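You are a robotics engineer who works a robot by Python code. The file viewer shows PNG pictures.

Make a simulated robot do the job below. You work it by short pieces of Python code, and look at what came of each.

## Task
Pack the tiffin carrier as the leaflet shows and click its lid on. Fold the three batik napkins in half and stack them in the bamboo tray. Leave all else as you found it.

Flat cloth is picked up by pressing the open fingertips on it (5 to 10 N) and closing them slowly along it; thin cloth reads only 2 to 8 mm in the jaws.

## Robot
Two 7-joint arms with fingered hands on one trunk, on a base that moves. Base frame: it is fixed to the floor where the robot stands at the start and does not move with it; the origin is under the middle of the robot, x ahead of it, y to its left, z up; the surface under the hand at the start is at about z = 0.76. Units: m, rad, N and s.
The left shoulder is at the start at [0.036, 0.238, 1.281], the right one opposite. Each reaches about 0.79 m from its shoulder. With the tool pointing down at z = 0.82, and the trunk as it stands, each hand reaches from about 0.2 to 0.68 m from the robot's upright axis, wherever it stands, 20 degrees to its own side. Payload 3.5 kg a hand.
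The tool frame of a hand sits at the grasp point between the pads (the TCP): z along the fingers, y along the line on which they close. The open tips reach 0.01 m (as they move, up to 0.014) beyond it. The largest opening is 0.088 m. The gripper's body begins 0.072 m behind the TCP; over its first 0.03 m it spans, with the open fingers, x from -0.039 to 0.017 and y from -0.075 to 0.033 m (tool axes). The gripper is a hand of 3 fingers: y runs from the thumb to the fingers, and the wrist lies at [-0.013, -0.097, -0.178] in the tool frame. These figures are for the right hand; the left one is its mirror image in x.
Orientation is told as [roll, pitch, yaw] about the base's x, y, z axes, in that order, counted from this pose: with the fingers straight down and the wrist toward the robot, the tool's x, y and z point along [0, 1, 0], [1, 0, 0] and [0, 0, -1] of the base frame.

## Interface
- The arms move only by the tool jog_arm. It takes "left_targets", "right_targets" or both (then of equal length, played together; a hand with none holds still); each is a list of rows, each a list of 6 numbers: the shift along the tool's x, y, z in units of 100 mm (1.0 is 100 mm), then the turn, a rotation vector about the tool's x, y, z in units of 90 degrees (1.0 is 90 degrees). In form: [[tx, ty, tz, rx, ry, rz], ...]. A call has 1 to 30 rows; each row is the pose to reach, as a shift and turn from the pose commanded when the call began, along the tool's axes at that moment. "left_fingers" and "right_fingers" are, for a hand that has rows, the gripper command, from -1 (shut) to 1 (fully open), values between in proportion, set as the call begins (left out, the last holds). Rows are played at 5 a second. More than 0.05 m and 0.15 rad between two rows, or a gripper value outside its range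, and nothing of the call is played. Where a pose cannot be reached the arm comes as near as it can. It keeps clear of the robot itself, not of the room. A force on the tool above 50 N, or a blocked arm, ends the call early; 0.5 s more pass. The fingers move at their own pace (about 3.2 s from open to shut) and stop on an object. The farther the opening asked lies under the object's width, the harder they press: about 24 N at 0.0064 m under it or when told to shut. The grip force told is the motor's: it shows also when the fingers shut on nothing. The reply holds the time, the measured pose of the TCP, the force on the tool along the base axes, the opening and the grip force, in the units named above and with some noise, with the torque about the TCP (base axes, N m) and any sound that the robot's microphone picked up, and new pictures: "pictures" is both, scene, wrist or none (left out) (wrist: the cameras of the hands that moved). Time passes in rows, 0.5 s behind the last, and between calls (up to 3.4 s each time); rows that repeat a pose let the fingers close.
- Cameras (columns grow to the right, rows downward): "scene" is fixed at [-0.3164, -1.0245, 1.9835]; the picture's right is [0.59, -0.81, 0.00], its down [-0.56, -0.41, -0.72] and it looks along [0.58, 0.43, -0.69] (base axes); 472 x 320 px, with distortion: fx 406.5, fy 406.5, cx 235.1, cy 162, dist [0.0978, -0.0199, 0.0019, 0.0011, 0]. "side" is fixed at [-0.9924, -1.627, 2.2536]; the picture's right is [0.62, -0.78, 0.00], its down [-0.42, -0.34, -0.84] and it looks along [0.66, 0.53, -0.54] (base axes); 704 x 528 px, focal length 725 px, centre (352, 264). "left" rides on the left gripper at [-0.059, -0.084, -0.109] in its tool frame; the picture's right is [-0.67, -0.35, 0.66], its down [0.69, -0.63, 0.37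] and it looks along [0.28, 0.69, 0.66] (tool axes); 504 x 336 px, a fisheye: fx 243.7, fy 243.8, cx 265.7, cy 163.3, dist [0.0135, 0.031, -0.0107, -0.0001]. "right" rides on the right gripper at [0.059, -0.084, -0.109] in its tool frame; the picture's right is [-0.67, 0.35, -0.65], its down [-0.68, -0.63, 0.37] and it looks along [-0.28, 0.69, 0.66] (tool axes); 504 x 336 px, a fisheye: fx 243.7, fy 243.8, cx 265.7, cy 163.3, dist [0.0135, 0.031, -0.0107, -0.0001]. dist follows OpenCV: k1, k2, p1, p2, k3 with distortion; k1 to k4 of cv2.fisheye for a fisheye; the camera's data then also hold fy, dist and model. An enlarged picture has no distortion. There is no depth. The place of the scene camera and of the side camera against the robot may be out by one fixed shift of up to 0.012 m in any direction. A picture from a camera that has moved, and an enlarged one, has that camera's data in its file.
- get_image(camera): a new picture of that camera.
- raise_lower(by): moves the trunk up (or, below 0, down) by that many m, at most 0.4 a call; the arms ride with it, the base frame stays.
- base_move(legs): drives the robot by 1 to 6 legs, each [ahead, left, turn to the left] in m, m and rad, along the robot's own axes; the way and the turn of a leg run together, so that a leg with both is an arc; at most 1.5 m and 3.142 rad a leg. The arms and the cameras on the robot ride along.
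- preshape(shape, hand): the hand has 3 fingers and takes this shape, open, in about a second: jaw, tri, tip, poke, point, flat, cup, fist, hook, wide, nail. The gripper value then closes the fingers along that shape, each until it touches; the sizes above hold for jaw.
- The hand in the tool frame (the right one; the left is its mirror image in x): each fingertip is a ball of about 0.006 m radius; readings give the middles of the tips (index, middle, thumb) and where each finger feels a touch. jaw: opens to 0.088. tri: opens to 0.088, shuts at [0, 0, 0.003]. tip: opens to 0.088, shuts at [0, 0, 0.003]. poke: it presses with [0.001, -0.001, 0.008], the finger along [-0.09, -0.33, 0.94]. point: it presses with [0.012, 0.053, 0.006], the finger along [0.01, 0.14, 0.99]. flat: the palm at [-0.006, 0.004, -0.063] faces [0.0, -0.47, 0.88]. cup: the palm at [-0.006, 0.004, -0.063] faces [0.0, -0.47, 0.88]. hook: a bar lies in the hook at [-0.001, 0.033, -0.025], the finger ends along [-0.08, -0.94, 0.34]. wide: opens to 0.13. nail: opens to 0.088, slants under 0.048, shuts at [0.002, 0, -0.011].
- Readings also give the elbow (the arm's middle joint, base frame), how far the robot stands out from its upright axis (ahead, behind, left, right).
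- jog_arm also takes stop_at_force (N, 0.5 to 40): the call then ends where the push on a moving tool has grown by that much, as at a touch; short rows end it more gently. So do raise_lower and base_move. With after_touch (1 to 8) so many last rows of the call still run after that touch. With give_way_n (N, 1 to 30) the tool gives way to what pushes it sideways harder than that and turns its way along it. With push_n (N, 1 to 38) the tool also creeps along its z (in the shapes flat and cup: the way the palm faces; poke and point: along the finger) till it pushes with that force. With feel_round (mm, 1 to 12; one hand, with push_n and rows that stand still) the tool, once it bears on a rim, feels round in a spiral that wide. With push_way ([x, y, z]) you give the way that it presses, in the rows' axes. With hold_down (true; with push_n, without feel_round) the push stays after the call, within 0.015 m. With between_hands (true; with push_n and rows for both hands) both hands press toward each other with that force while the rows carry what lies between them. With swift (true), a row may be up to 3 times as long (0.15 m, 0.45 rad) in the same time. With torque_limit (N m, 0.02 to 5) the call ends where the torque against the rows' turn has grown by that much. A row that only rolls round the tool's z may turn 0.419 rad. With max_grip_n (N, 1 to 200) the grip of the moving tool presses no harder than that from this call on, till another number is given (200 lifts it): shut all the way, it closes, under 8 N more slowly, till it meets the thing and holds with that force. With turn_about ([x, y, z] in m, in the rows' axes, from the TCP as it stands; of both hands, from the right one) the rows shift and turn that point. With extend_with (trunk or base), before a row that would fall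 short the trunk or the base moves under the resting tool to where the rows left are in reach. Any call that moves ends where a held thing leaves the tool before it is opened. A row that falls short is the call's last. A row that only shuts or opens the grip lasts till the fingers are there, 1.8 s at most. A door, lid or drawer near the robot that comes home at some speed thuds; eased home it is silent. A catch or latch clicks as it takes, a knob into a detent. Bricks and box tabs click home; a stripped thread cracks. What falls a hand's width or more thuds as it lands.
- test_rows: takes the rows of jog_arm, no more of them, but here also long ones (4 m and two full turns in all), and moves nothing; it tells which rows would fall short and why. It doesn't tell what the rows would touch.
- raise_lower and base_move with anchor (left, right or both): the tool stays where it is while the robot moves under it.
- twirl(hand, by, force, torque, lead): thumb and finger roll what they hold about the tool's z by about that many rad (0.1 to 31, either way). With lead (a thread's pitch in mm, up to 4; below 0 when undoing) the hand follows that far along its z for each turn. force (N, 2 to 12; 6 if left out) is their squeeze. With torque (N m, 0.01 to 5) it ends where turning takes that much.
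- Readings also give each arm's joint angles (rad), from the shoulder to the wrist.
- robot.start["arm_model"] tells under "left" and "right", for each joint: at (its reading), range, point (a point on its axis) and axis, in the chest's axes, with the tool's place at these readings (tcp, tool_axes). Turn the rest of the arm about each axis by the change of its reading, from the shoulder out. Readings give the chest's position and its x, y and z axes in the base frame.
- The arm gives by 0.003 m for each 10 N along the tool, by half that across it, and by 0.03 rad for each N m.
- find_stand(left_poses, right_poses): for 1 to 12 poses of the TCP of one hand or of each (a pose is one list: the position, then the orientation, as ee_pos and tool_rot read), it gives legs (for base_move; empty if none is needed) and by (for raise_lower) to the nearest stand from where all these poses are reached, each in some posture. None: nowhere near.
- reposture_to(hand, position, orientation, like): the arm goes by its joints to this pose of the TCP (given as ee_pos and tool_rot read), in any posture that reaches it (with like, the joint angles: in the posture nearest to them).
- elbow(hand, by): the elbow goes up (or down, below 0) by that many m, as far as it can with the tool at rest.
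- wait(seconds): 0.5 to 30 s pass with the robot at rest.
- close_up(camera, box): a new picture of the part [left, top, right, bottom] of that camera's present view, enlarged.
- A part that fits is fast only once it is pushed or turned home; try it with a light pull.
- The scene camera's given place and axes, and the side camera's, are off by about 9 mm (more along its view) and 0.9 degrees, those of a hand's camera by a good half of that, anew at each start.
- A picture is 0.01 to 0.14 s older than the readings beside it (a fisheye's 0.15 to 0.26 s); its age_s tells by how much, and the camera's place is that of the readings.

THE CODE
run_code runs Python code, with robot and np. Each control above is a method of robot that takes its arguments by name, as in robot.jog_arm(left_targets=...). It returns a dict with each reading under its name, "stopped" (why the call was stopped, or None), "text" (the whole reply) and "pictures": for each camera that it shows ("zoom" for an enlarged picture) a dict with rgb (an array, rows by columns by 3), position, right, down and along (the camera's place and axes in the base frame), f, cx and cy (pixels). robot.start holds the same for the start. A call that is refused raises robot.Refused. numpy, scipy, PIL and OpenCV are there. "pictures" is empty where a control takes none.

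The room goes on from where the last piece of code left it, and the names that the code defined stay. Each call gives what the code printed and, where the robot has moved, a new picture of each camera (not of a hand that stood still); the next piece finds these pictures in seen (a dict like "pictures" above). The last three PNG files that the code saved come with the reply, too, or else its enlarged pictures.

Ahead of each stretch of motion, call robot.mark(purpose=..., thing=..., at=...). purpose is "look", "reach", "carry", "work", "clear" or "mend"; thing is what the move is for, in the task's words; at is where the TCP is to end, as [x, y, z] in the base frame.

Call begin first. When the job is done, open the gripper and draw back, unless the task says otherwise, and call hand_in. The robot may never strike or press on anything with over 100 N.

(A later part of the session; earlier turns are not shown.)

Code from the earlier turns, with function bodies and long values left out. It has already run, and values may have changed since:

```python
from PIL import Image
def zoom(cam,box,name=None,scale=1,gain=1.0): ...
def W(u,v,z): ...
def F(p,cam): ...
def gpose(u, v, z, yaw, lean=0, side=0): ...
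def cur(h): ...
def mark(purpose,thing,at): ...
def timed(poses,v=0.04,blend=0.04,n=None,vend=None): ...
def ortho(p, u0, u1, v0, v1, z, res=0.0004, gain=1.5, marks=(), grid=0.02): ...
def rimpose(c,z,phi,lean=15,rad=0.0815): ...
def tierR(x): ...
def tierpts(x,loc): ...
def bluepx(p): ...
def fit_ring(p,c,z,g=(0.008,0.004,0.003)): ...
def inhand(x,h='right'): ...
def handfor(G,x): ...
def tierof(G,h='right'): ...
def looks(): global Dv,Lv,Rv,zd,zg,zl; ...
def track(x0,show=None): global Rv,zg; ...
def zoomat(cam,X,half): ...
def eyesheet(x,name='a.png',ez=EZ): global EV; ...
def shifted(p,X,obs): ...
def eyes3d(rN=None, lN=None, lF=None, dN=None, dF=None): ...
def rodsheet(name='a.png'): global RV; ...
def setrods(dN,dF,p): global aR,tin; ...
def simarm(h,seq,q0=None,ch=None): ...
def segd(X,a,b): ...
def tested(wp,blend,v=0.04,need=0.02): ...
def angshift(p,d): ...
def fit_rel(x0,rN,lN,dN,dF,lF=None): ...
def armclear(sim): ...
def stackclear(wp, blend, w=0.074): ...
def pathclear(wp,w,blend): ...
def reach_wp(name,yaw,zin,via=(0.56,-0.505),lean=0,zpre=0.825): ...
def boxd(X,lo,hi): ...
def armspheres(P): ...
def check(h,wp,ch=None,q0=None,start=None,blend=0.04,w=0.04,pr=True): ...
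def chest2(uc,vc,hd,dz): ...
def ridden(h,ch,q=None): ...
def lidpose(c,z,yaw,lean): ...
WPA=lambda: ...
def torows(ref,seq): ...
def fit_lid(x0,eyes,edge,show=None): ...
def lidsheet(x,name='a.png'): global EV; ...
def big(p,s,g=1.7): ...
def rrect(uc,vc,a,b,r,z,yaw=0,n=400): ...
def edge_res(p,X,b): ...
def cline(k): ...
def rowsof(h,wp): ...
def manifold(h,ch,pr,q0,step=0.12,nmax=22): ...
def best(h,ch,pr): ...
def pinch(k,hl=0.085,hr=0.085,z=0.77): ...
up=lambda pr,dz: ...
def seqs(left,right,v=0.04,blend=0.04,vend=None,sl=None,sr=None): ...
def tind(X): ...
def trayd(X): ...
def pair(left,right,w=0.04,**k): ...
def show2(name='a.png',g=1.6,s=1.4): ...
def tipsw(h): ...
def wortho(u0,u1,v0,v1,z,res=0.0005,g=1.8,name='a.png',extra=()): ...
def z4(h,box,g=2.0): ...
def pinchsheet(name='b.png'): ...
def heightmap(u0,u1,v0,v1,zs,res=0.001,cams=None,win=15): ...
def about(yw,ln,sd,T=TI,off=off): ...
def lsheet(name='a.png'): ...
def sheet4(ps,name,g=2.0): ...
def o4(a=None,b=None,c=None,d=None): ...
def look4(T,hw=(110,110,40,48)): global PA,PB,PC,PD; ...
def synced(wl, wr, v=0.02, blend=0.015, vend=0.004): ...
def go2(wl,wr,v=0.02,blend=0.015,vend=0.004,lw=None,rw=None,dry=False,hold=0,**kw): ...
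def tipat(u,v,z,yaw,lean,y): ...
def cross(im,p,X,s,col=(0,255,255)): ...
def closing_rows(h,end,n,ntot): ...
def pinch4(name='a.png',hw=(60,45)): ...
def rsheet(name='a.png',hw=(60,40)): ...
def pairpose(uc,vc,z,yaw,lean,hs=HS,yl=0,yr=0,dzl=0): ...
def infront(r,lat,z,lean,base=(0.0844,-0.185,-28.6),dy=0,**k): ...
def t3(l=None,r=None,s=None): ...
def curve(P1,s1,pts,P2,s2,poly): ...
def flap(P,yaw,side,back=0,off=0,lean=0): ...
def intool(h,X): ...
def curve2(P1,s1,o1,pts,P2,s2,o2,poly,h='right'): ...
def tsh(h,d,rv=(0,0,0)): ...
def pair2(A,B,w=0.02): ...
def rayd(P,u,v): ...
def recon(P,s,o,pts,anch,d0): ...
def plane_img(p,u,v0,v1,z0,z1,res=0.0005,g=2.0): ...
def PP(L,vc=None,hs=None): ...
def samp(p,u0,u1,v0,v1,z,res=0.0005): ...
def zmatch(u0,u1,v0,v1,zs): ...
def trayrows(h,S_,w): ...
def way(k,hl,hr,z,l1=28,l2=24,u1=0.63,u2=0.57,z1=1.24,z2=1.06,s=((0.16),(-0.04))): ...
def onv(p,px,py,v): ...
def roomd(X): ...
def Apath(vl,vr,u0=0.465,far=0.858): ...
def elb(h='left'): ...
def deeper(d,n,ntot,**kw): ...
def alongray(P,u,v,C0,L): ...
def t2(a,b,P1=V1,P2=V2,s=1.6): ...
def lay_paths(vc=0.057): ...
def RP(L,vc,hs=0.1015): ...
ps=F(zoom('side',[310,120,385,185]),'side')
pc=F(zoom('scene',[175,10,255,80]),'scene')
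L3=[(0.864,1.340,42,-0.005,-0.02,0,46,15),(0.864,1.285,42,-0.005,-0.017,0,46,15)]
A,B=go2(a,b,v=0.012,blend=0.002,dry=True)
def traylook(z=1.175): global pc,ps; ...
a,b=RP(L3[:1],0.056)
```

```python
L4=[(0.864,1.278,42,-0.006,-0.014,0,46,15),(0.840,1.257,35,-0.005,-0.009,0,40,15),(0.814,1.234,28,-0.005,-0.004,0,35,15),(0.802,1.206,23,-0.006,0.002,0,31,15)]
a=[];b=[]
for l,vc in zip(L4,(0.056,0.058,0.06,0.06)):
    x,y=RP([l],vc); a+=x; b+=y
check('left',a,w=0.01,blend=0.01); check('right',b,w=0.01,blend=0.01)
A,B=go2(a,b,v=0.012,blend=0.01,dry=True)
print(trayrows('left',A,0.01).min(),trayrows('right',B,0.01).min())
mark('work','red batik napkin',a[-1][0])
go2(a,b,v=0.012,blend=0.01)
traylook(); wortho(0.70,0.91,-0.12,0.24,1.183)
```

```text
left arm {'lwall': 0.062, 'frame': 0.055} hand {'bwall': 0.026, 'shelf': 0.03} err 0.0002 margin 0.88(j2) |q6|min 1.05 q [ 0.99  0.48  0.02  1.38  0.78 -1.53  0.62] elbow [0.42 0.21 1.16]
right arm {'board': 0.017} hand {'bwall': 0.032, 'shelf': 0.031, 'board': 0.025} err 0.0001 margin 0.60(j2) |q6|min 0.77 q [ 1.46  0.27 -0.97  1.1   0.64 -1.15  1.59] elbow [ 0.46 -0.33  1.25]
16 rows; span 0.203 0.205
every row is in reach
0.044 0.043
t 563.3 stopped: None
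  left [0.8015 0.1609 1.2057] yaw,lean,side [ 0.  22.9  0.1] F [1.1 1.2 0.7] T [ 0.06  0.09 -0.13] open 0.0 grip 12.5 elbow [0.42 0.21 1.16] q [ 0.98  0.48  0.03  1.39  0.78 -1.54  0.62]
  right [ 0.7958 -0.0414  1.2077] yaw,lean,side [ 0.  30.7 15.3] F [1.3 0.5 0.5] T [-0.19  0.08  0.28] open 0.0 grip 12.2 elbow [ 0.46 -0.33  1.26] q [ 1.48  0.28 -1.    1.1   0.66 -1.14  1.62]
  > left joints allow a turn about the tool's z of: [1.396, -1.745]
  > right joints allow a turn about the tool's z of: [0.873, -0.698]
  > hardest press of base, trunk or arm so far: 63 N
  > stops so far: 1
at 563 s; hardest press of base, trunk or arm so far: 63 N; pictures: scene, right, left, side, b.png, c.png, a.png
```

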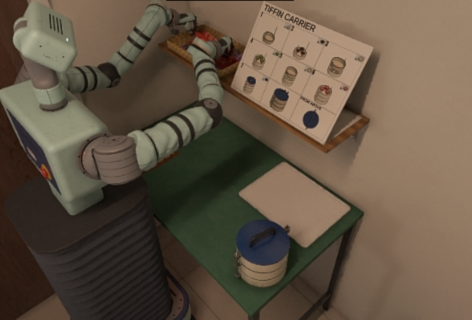

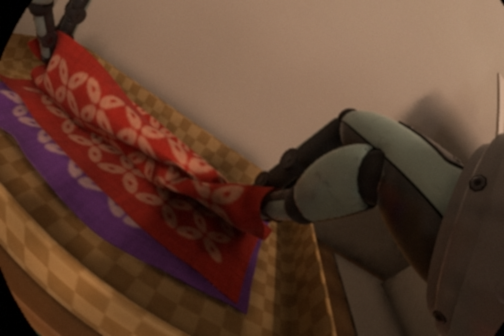

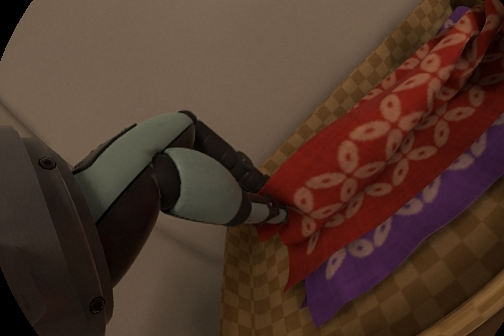

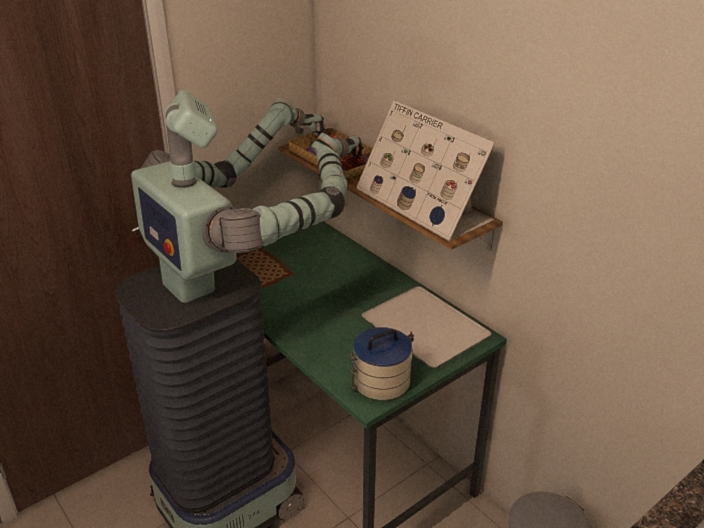

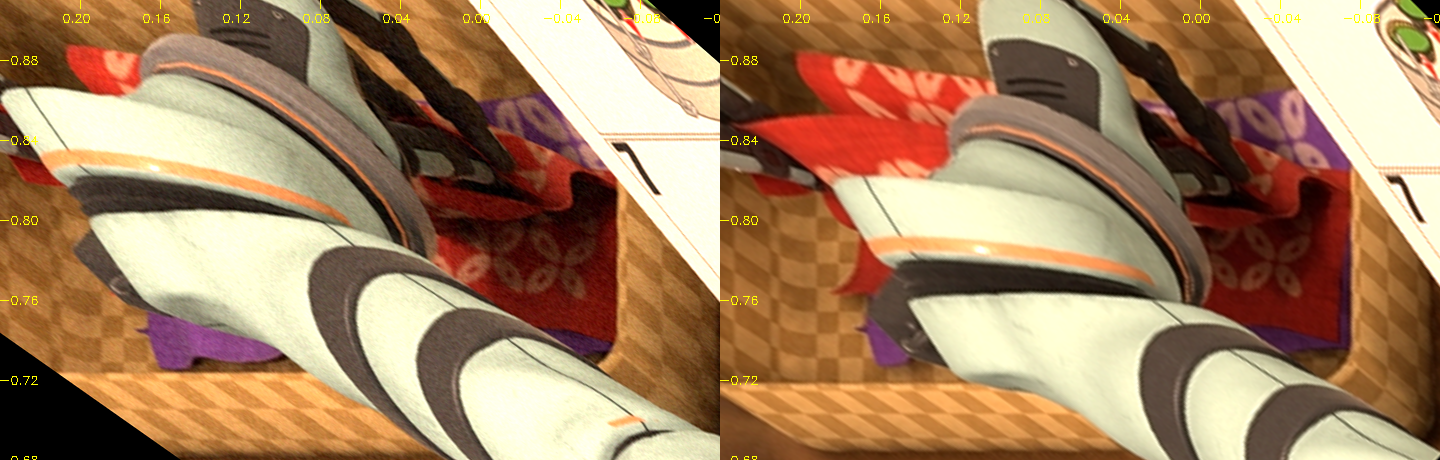

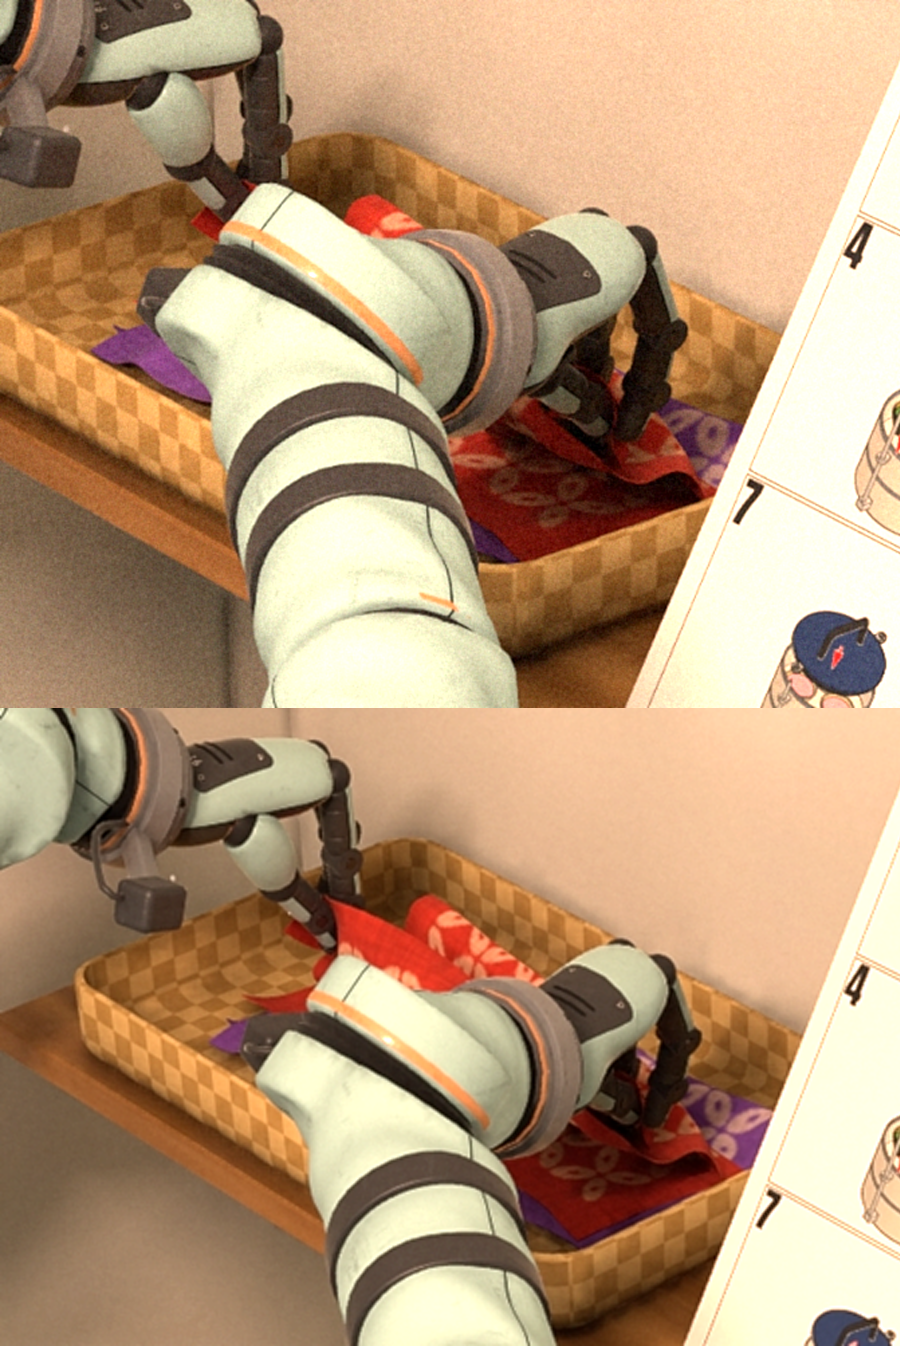

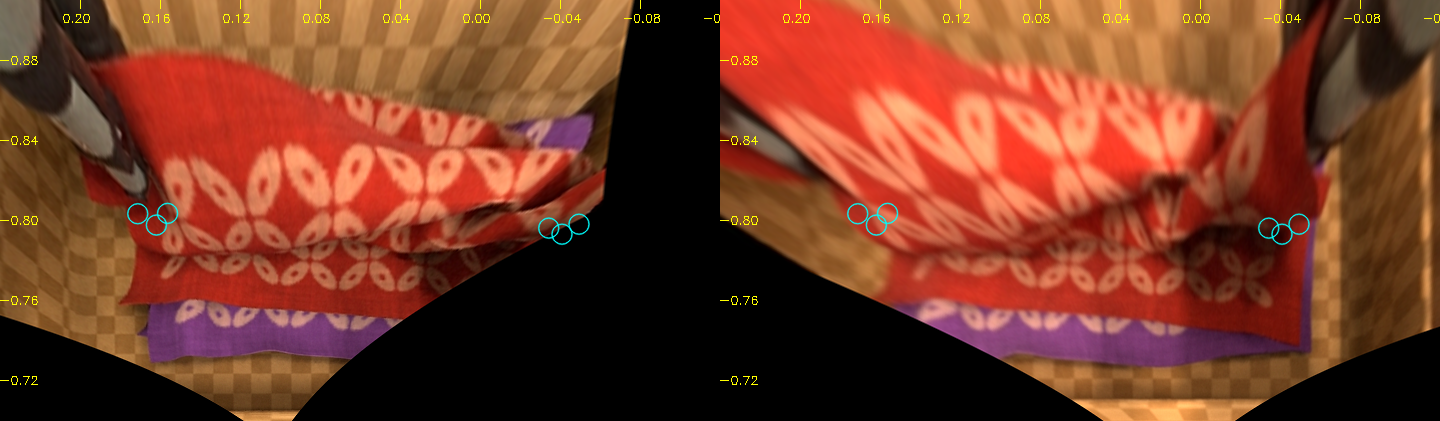

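```python
L5=[(0.822,1.26,32,-0.004,-0.008,0,38,15),(0.815,1.34,40,-0.004,-0.02,0,44,16),(0.765,1.42,40,0,-0.022,0,44,18),(0.70,1.456,40,0,-0.022,0,44,20),(0.66,1.452,40,0,-0.022,0,44,20)]
a,b=RP(L5,0.06)
q,_,_,_=check('left',a,w=0.01,blend=0.02); qr,_,_,_=check('right',b,w=0.01,blend=0.02)
A,B=go2(a,b,v=0.02,blend=0.02,dry=True)
L6=[(0.658,1.412,40,0,-0.022,0,44,20),(0.72,1.396,40,0,-0.022,0,44,18),(0.82,1.342,42,0.012,-0.022,4,46,15),(0.850,1.305,42,0.018,-0.022,8,48,15)]
a2,b2=RP(L6,0.058,0.101)
check('left',a2,q0=q,start=a[-1],w=0.01,blend=0.02); check('right',b2,q0=qr,start=b[-1],w=0.01,blend=0.02)
for u in (0.862,0.868,0.874):
  for yw,ln,sd in ((0,46,15),(8,48,15),(10,55,10),(15,50,5)):
    e=gpose(u,-0.043,1.28,yw,ln,sd)
    print(u,yw,ln,sd,robot.test_rows(right_targets=torows(cur('right'),timed([cur('right'),e],0.03,0.01)))['text'].split('\n')[0][:110])
```

```text
left arm {'lwall': 0.059, 'frame': 0.056} hand {'shelf': 0.036} err 0.0001 margin 0.59(j6) |q6|min 1.38 q [ 1.27  0.54  0.24  1.87  1.14 -2.27  0.97] elbow [0.45 0.21 1.24]
right arm {'board': 0.037} hand {'shelf': 0.037, 'board': 0.045} err 0.0001 margin 0.68(j2) |q6|min 1.04 q [ 1.68  0.46 -0.78  1.67  0.92 -1.7   1.83] elbow [ 0.46 -0.37  1.34]
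21 rows; span 0.202 0.204
every row is in reach
left arm {'lwall': 0.058, 'frame': 0.055} hand {'bwall': 0.041} err 0.0001 margin 0.58(j4) |q6|min 1.14 q [ 1.12  0.5   0.01  1.25  0.59 -1.14  0.49] elbow [0.44 0.2  1.19]
right arm {'board': -0.009} hand {'bwall': 0.021, 'board': -0.001} err 0.0001 margin 0.61(j4) |q6|min 0.49 q [ 1.63  0.21 -1.1   0.65  0.39 -0.49  1.46] elbow [ 0.46 -0.3   1.3 ]
0.862 0 46 15 every row is in reach
0.862 8 48 15 every row is in reach
0.862 10 55 10 every row is in reach
0.862 15 50 5 every row is in reach
0.868 0 46 15 every row is in reach
0.868 8 48 15 every row is in reach
0.868 10 55 10 every row is in reach
0.868 15 50 5 every row is in reach
0.874 0 46 15 every row is in reach
0.874 8 48 15 every row is in reach
0.874 10 55 10 every row is in reach
0.874 15 50 5 every row is in reach
at 563 s; hardest press of base, trunk or arm so far: 63 N; pictures: scene, side
```

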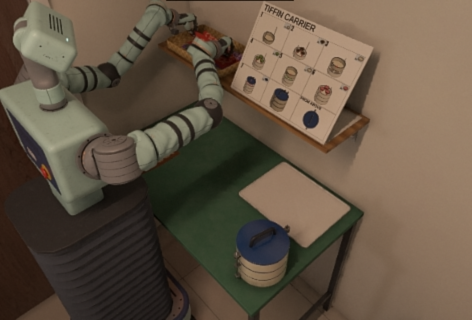

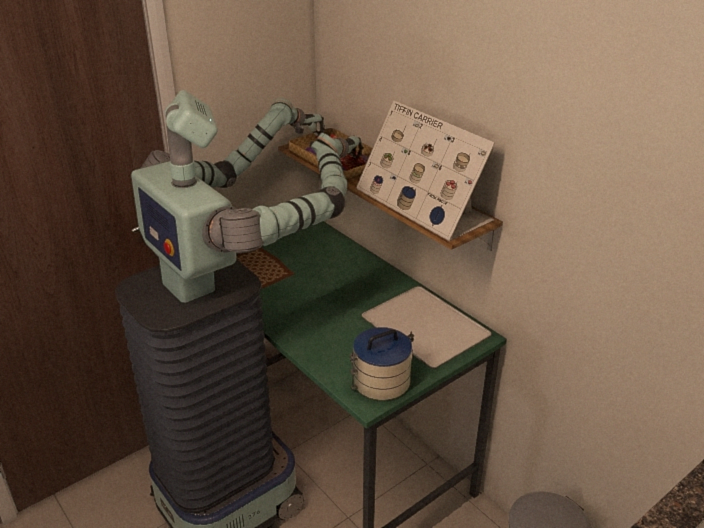

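```python
mark('mend','red batik napkin',a[-1][0])
go2(a,b,v=0.02,blend=0.02)
elb('left')
look4(W(0.68,0.06,1.28),(150,150,55,50))
```

```text
t 568.2 stopped: None
  left [0.66   0.1625 1.452 ] yaw,lean,side [ 0.  40.1 -0.1] F [ 0.7 -0.1  0. ] T [ 0.11 -0.07 -0.02] open 0.0 grip 12.6 elbow [0.44 0.21 1.24] q [ 1.26  0.56  0.24  1.87  1.16 -2.27  0.98]
  right [ 0.6592 -0.0415  1.4299] yaw,lean,side [-0.1 44.  20. ] F [ 2.4  0.5 -1. ] T [-0.04  0.05  0.14] open 0.0 grip 12.1 elbow [ 0.46 -0.37  1.34] q [ 1.69  0.46 -0.78  1.66  0.92 -1.71  1.83]
  > left joints allow a turn about the tool's z of: [2.094, -1.92]
  > right joints allow a turn about the tool's z of: [1.047, -2.618]
  > hardest press of base, trunk or arm so far: 63 N
  > stops so far: 1
left elbow [0.445 0.212 1.243] {'lwall': 0.059, 'frame': 0.058}
at 568 s; hardest press of base, trunk or arm so far: 63 N; pictures: scene, right, left, side, a.png, b.png
```

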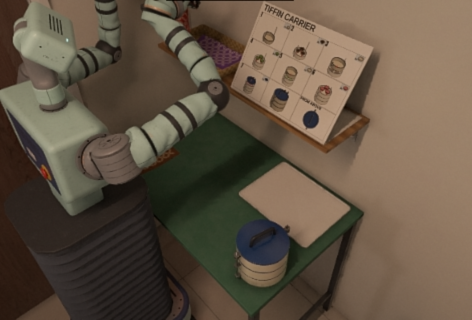

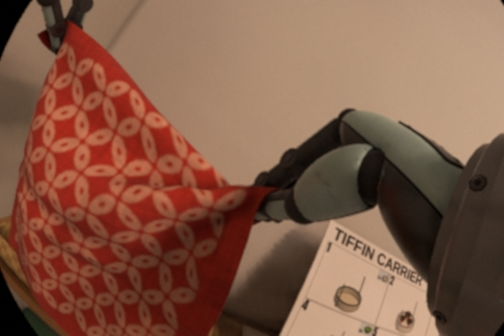

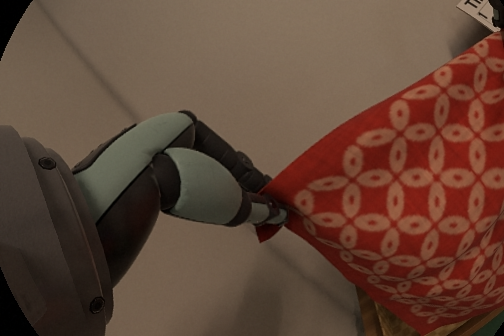

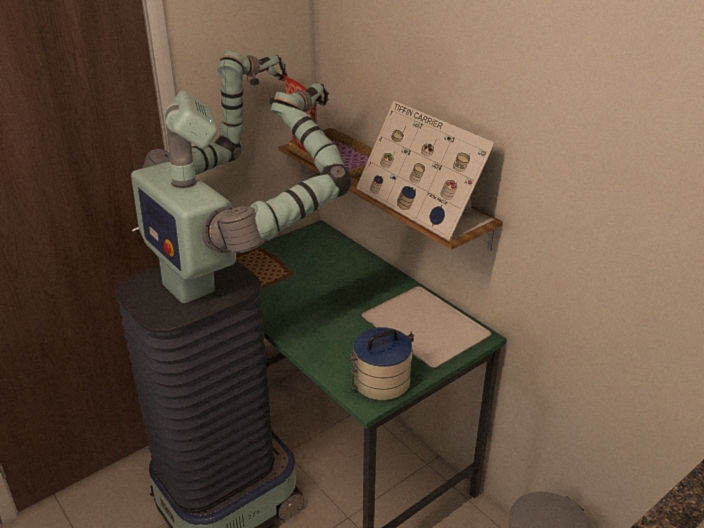

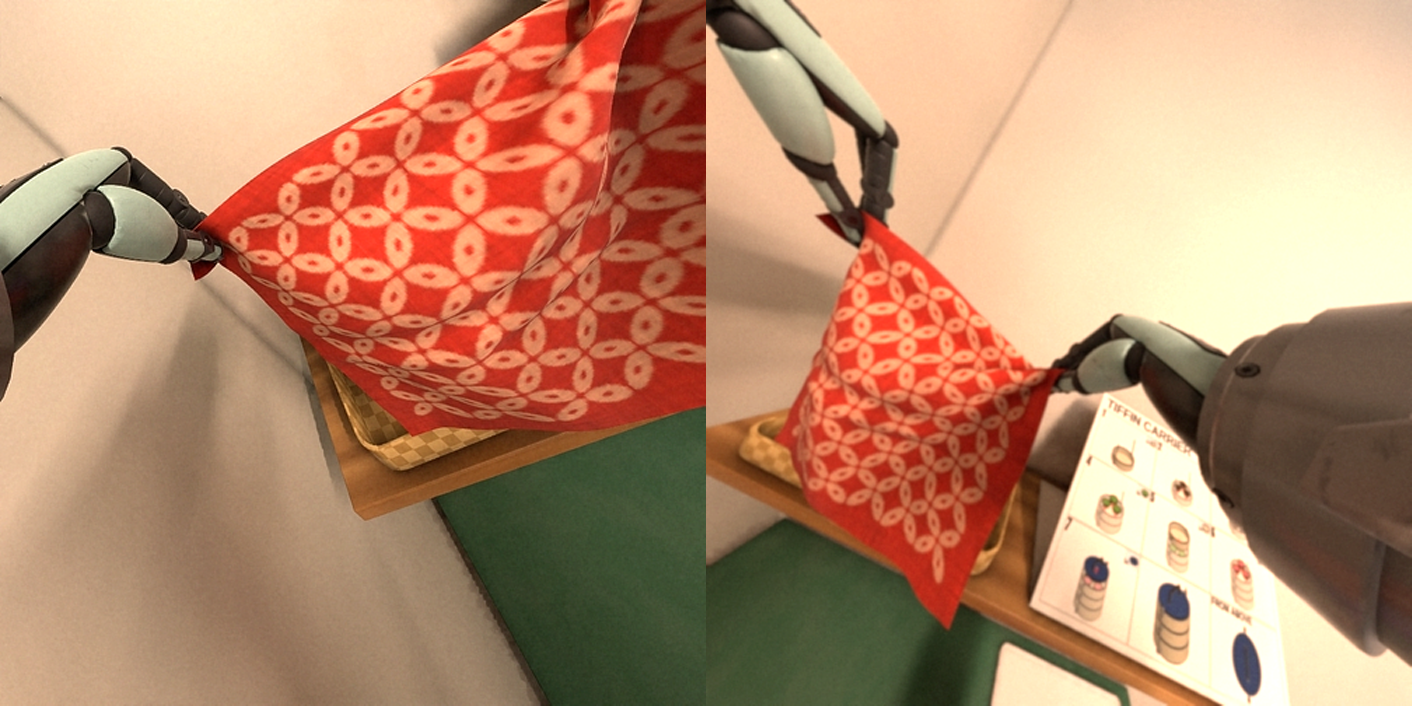

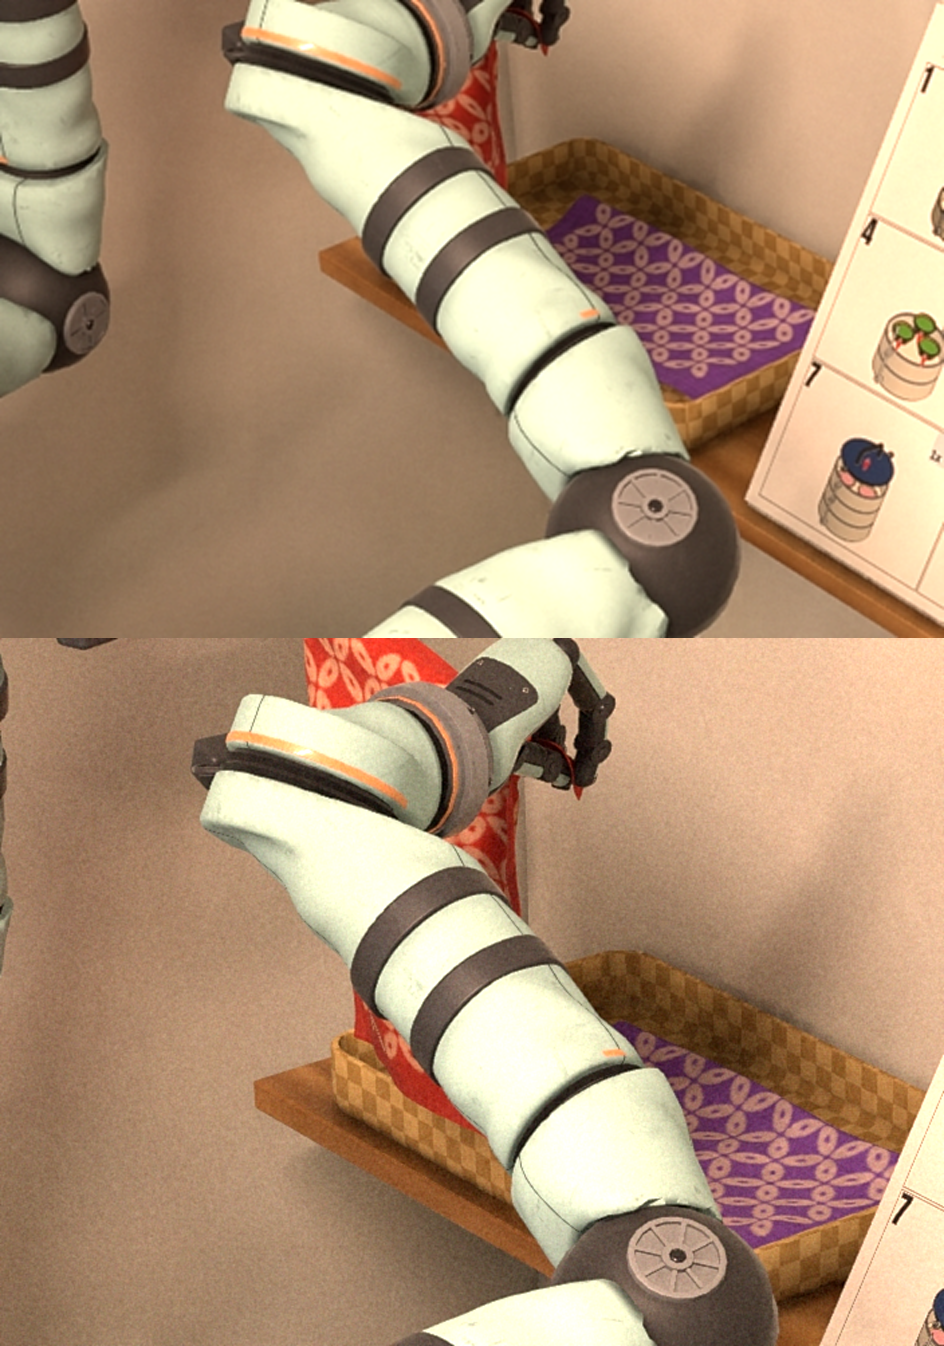

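```python
L6=[(0.658,1.412,40,0,-0.022,0,44,20),(0.72,1.396,40,0,-0.022,0,44,18),(0.835,1.335,42,0.002,-0.016,0,46,14),(0.864,1.306,42,0.005,-0.008,0,47,12)]
a,b=RP(L6,0.058,0.1015)
check('left',a,w=0.01,blend=0.015); check('right',b,w=0.01,blend=0.015)
A,B=go2(a,b,v=0.016,blend=0.015,dry=True)
mark('mend','red batik napkin',a[-1][0])
go2(a,b,v=0.016,blend=0.015)
traylook()
```

```text
left arm {'lwall': 0.056, 'frame': 0.053} hand {'bwall': 0.027} err 0.0001 margin 0.57(j4) |q6|min 1.07 q [ 1.17  0.5  -0.01  1.16  0.59 -1.07  0.46] elbow [0.44 0.2  1.21]
right arm {'board': 0.021} hand {'bwall': 0.021, 'board': 0.034} err 0.0001 margin 0.49(j4) |q6|min 0.70 q [ 1.71  0.12 -1.1   0.53  0.41 -0.7   1.55] elbow [ 0.45 -0.26  1.31]
20 rows; span 0.203 0.205
every row is in reach
t 573.6 stopped: None
  left [0.8634 0.1593 1.3061] yaw,lean,side [-0.2 42.   0.1] F [-0.3 -0.3 -0.5] T [-0.09 -0.15  0.05] open 0.0 grip 12.0 elbow [0.44 0.2  1.21] q [ 1.16  0.51 -0.    1.18  0.6  -1.09  0.46]
  right [ 0.8698 -0.0434  1.2988] yaw,lean,side [-0.1 46.9 12.1] F [1.3 3.  0.5] T [-0.16  0.21 -0.44] open 0.0 grip 11.9 elbow [ 0.45 -0.27  1.31] q [ 1.71  0.12 -1.07  0.54  0.41 -0.72  1.53]
  > left joints allow a turn about the tool's z of: [1.047, -1.396]
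  > right joints allow a turn about the tool's z of: [0.175, -0.349]
  > hardest press of base, trunk or arm so far: 63 N
  > stops so far: 1
at 574 s; hardest press of base, trunk or arm so far: 63 N; pictures: scene, right, left, side, b.png, c.png
```

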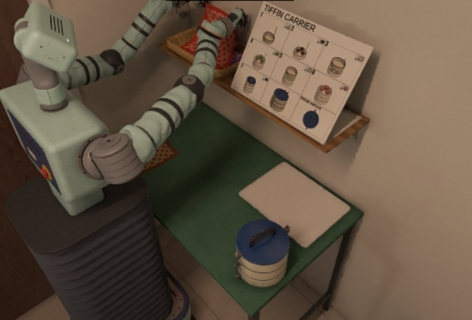

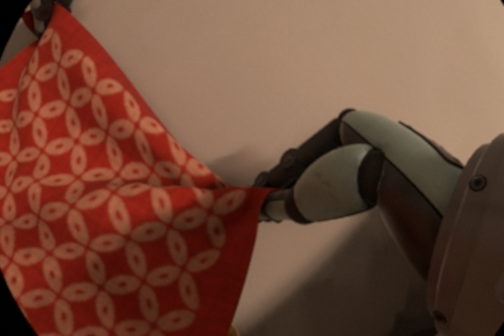

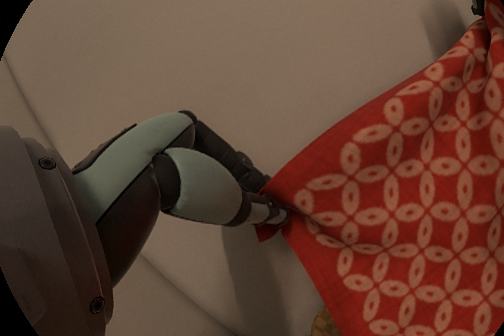

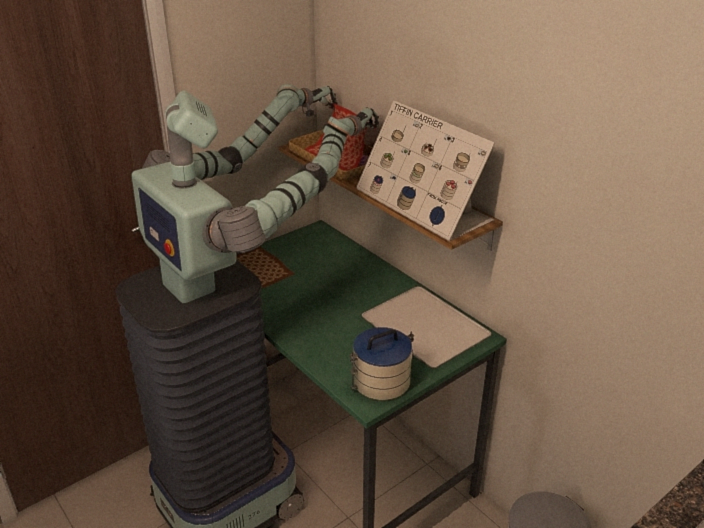

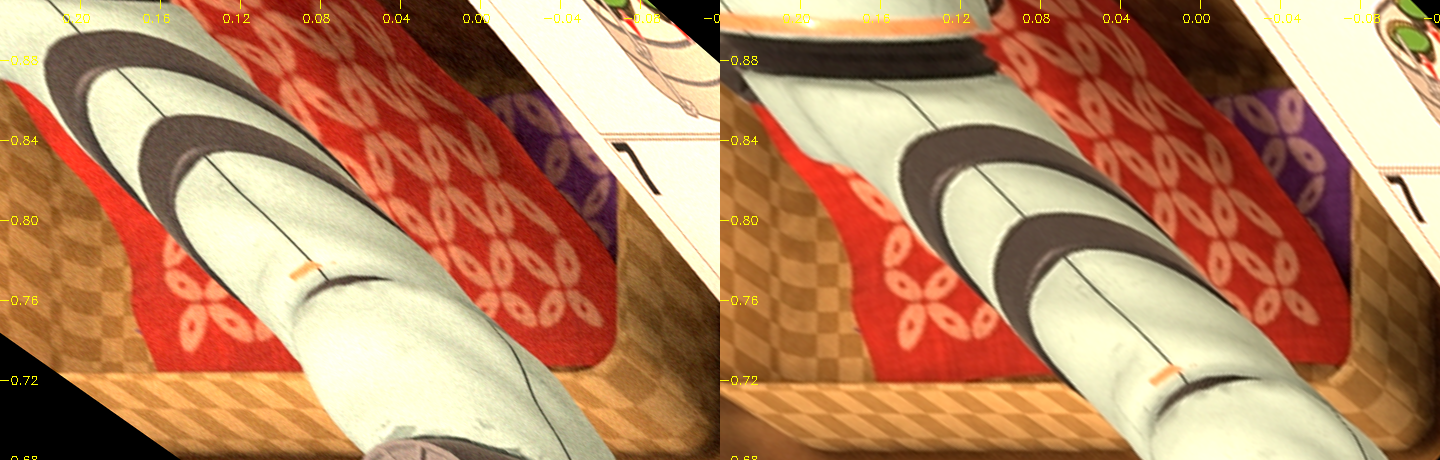

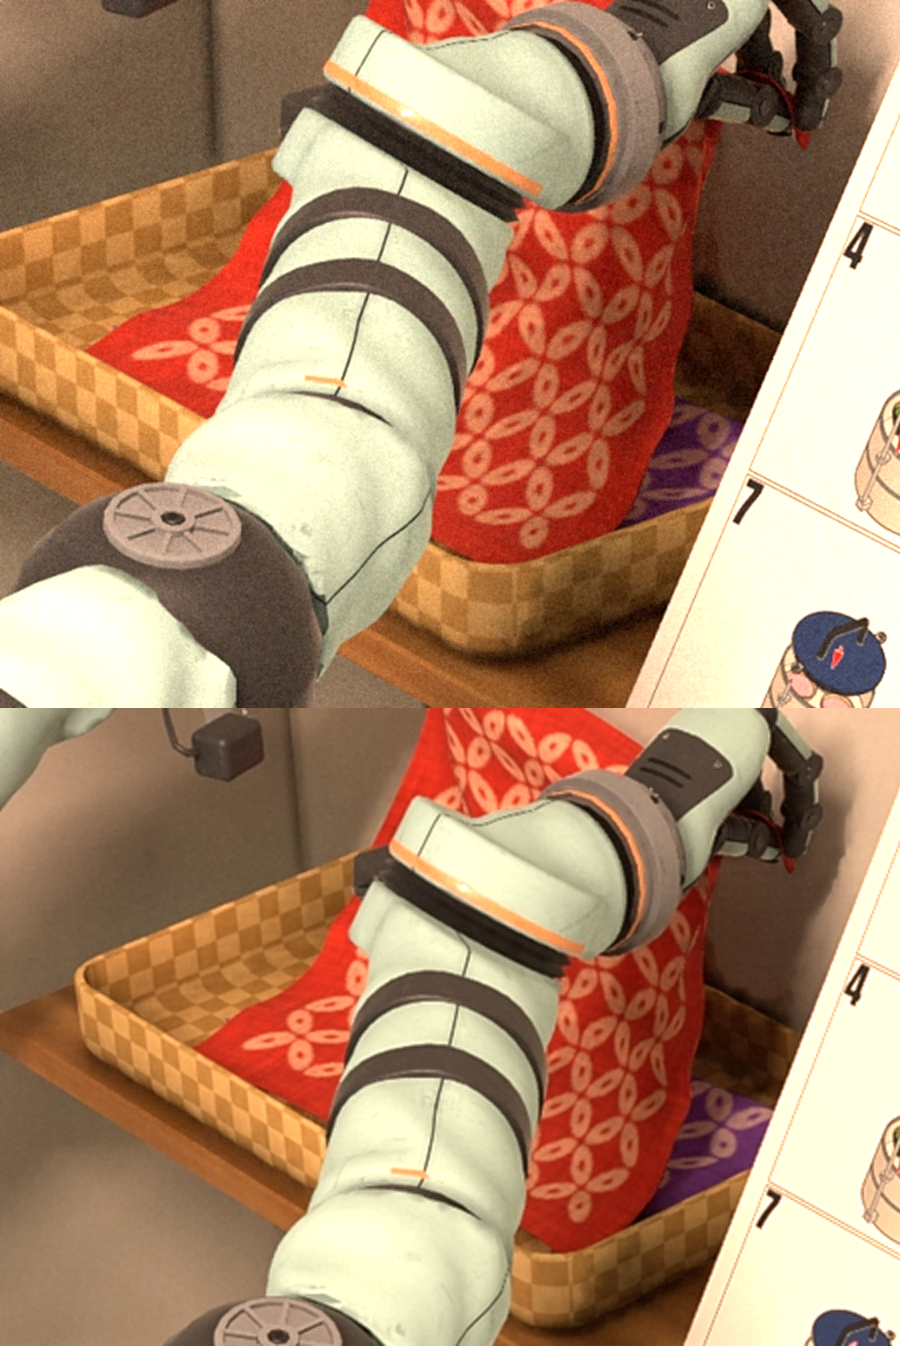

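```python
a=[gpose(0.850,0.156,1.281,0,40),gpose(0.822,0.153,1.270,0,35),gpose(0.795,0.151,1.252,0,30)]
b=[gpose(0.869,-0.046,1.262,0,46,12),gpose(0.852,-0.048,1.240,0,43,13),gpose(0.830,-0.048,1.222,2,40,14)]
check('left',a,w=0.01,blend=0.01); check('right',b,w=0.01,blend=0.01)
A,B=go2(a,b,v=0.010,blend=0.008,dry=True)
print(trayrows('left',A,0.01).min(),trayrows('right',B,0.01).min())
mark('work','red batik napkin',a[-1][0])
go2(a,b,v=0.010,blend=0.008)
traylook(); wortho(0.70,0.91,-0.12,0.24,1.183)
```

```text
left arm {'lwall': 0.066, 'frame': 0.059} hand {'bwall': 0.03} err 0.0 margin 0.87(j2) |q6|min 1.10 q [ 1.    0.47  0.05  1.49  0.73 -1.53  0.64] elbow [0.42 0.21 1.16]
right arm {'board': 0.018} hand {'bwall': 0.02, 'shelf': 0.043, 'board': 0.029} err 0.0001 margin 0.51(j4) |q6|min 0.71 q [ 1.5   0.27 -1.06  0.97  0.45 -0.91  1.62] elbow [ 0.46 -0.33  1.26]
12 rows; span 0.203 0.205
every row is in reach
0.078 0.045
t 577.1 stopped: None
  left [0.7951 0.1508 1.2513] yaw,lean,side [ 0.2 30.  -0.1] F [ 0.  -1.  -0.4] T [ 0.08 -0.08  0.03] open 0.0 grip 11.9 elbow [0.42 0.2  1.16] q [ 1.    0.47  0.05  1.5   0.74 -1.54  0.64]
  right [ 0.8302 -0.0476  1.2215] yaw,lean,side [ 2.  40.4 13.8] F [0.  2.3 0.7] T [-0.17  0.19 -0.15] open 0.0 grip 12.3 elbow [ 0.46 -0.33  1.27] q [ 1.51  0.27 -1.08  0.98  0.44 -0.92  1.64]
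  > left joints allow a turn about the tool's z of: [1.571, -1.92]
  > right joints allow a turn about the tool's z of: [0.873, -0.698]
  > hardest press of base, trunk or arm so far: 63 N
  > stops so far: 1
at 577 s; hardest press of base, trunk or arm so far: 63 N; pictures: scene, right, left, side, b.png, c.png, a.png
```

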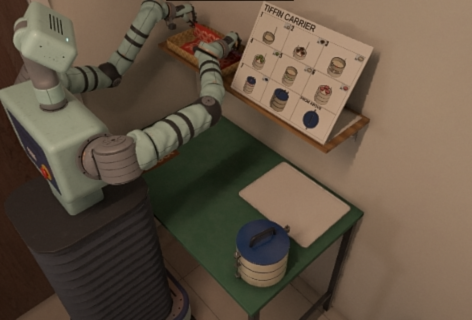

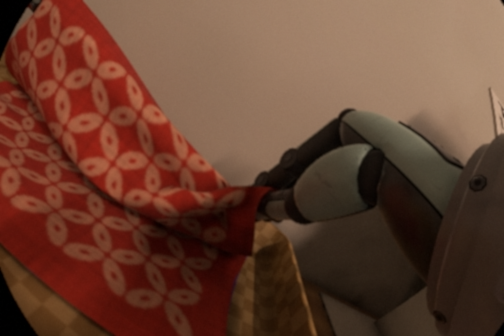

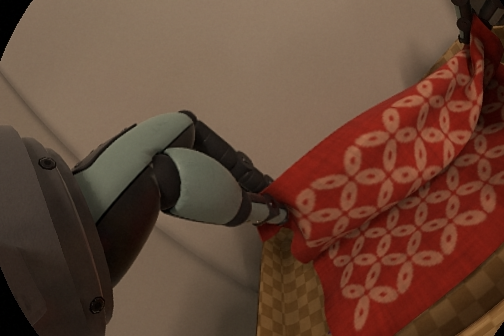

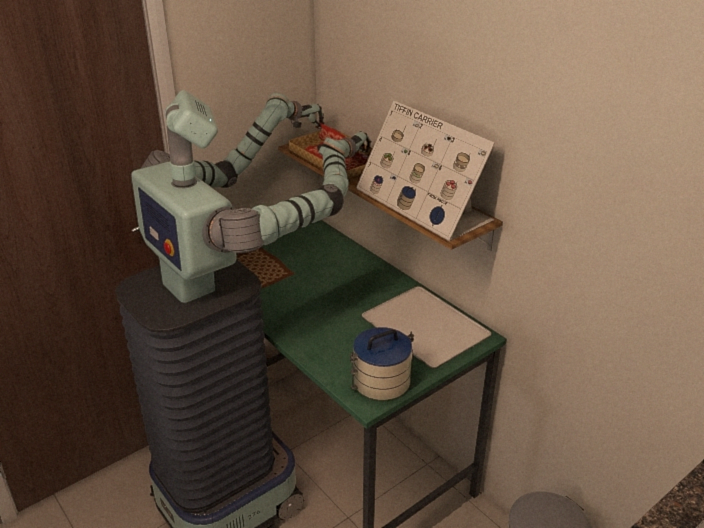

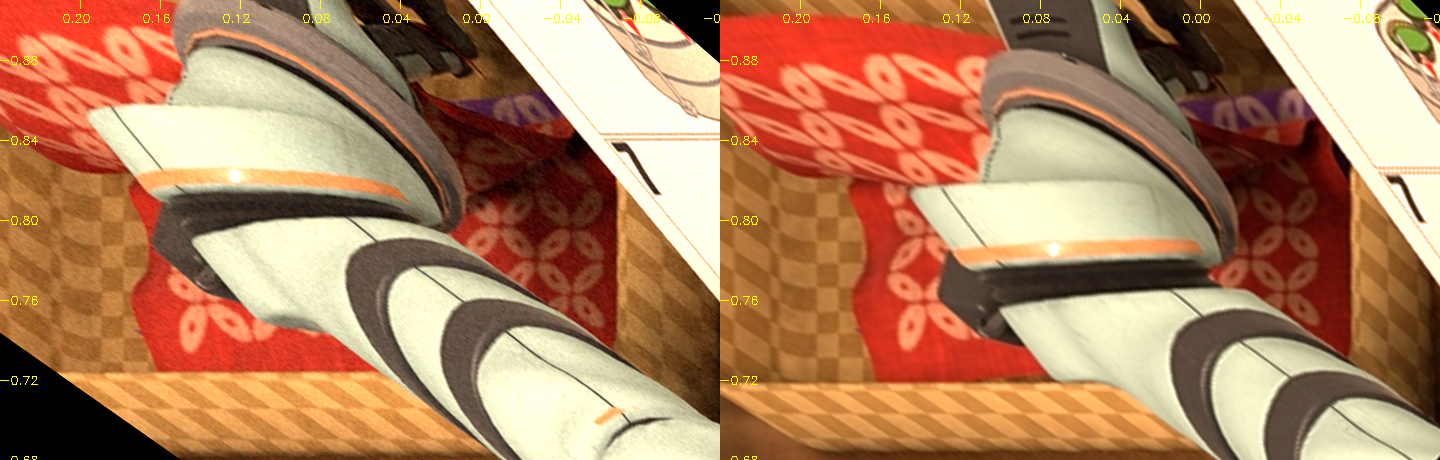

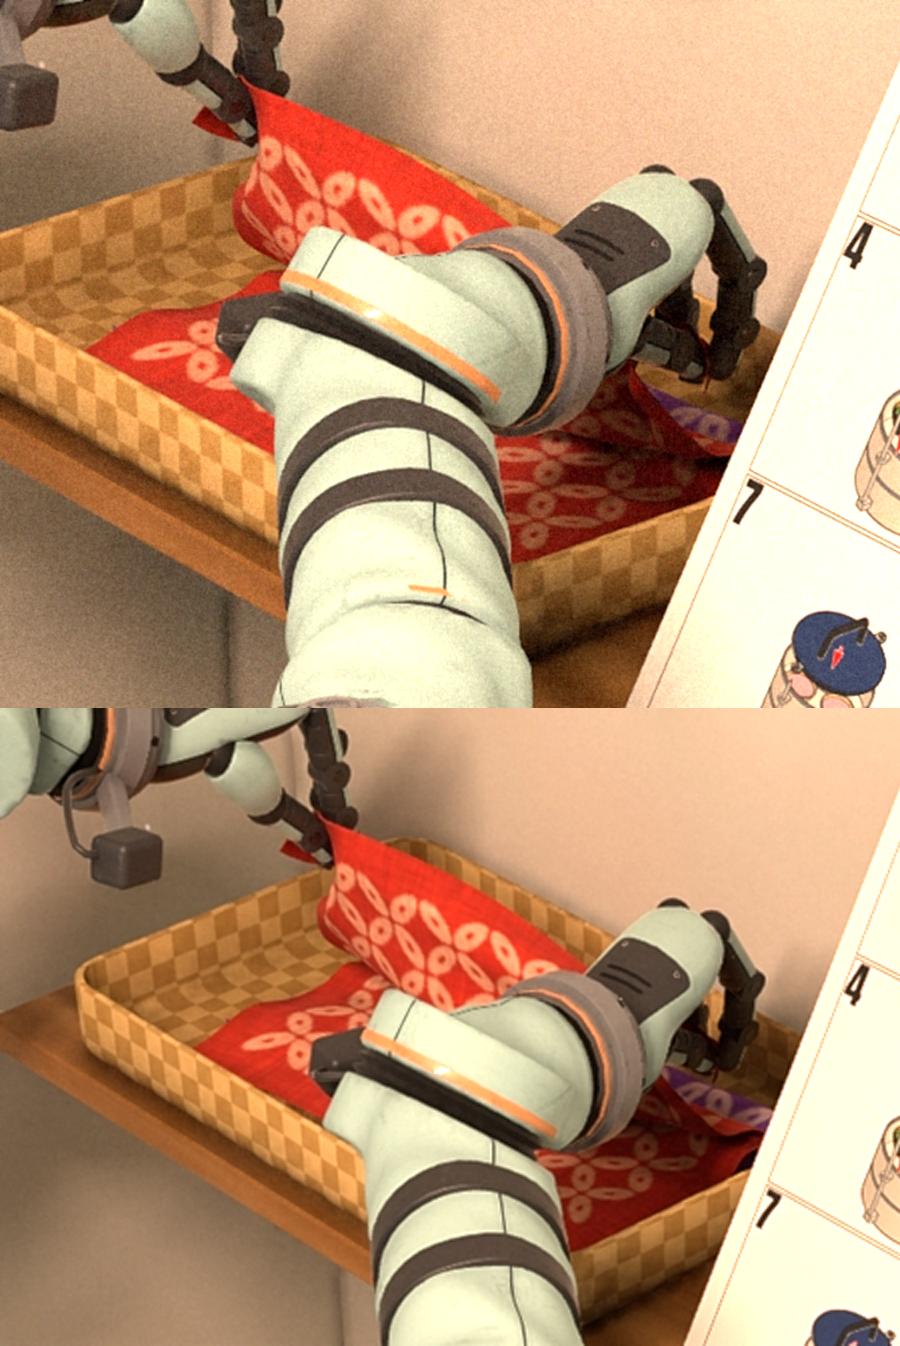

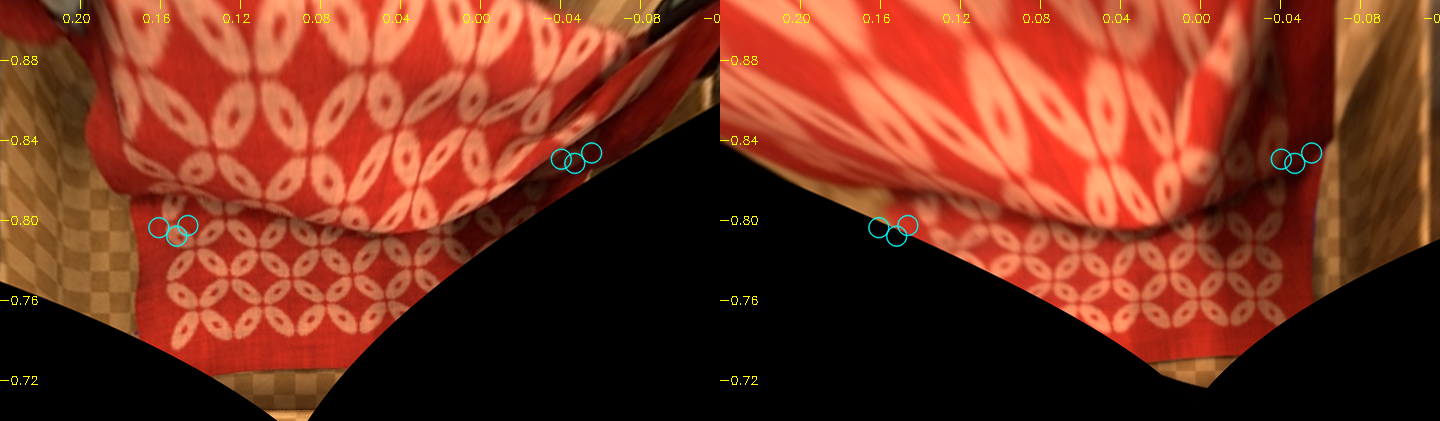

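```python
p1=F(zoom('side',[345,90,425,200]),'side'); p2=F(zoom('scene',[215,0,320,105]),'scene')
Image.fromarray(np.hstack([big(p1,1.2,1.5)[:630],big(p2,2,1.5)[:630]])).save('a.png'); print(p1['rgb'].shape,p2['rgb'].shape)
for yw,ln,sd in ((30,35,5),(40,32,0),(50,30,0),(60,30,-10),(45,35,-10)):
    e=gpose(0.80,-0.048,1.208,yw,ln,sd)
    print(yw,ln,sd,robot.test_rows(right_targets=torows(cur('right'),timed([cur('right'),e],0.03,0.01)))['text'].split('\n')[0][:110])
    check('right',[e],w=0.03); print('  tray',trayrows('right',[e],0.03))
```

```text
(528, 704, 3) (319, 472, 3)
30 35 5 every row is in reach
right arm {'board': -0.017} hand {'shelf': 0.024, 'board': -0.009} err 0.0001 margin 0.68(j2) |q6|min 0.51 q [ 1.58  0.46 -1.3   1.08  0.93 -0.51  1.06] elbow [ 0.46 -0.37  1.3 ]
  tray [0.025]
40 32 0 every row is in reach
right arm {'board': -0.033} hand {'shelf': 0.025, 'board': -0.025} err 0.0001 margin 0.68(j2) |q6|min 0.38 q [ 1.67  0.46 -1.43  0.99  1.42 -0.38  0.55] elbow [ 0.46 -0.36  1.32]
  tray [0.024]
50 30 0 every row is in reach
right arm {'board': -0.05} hand {'shelf': 0.026, 'board': -0.042} err 0.0001 margin 0.68(j2) |q6|min 0.31 q [ 1.59  0.39 -1.2   0.8   2.   -0.56 -0.21] elbow [ 0.46 -0.35  1.3 ]
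  tray [0.022]
60 30 -10 every row is in reach
right arm {'board': -0.05} hand {'shelf': 0.026, 'board': -0.042} err 0.0002 margin 0.68(j2) |q6|min 0.17 q [ 1.59  0.4  -1.22  0.81  2.07 -0.55 -0.43] elbow [ 0.46 -0.35  1.3 ]
  tray [0.021]
45 35 -10 every row is in reach
right arm {'board': -0.019} hand {'shelf': 0.024, 'board': -0.011} err 0.0001 margin 0.68(j2) |q6|min 0.38 q [ 1.66  0.48 -1.46  1.08  0.95 -0.38  0.9 ] elbow [ 0.46 -0.37  1.32]
  tray [0.023]
at 577 s; hardest press of base, trunk or arm so far: 63 N; pictures: scene, side, a.png
```

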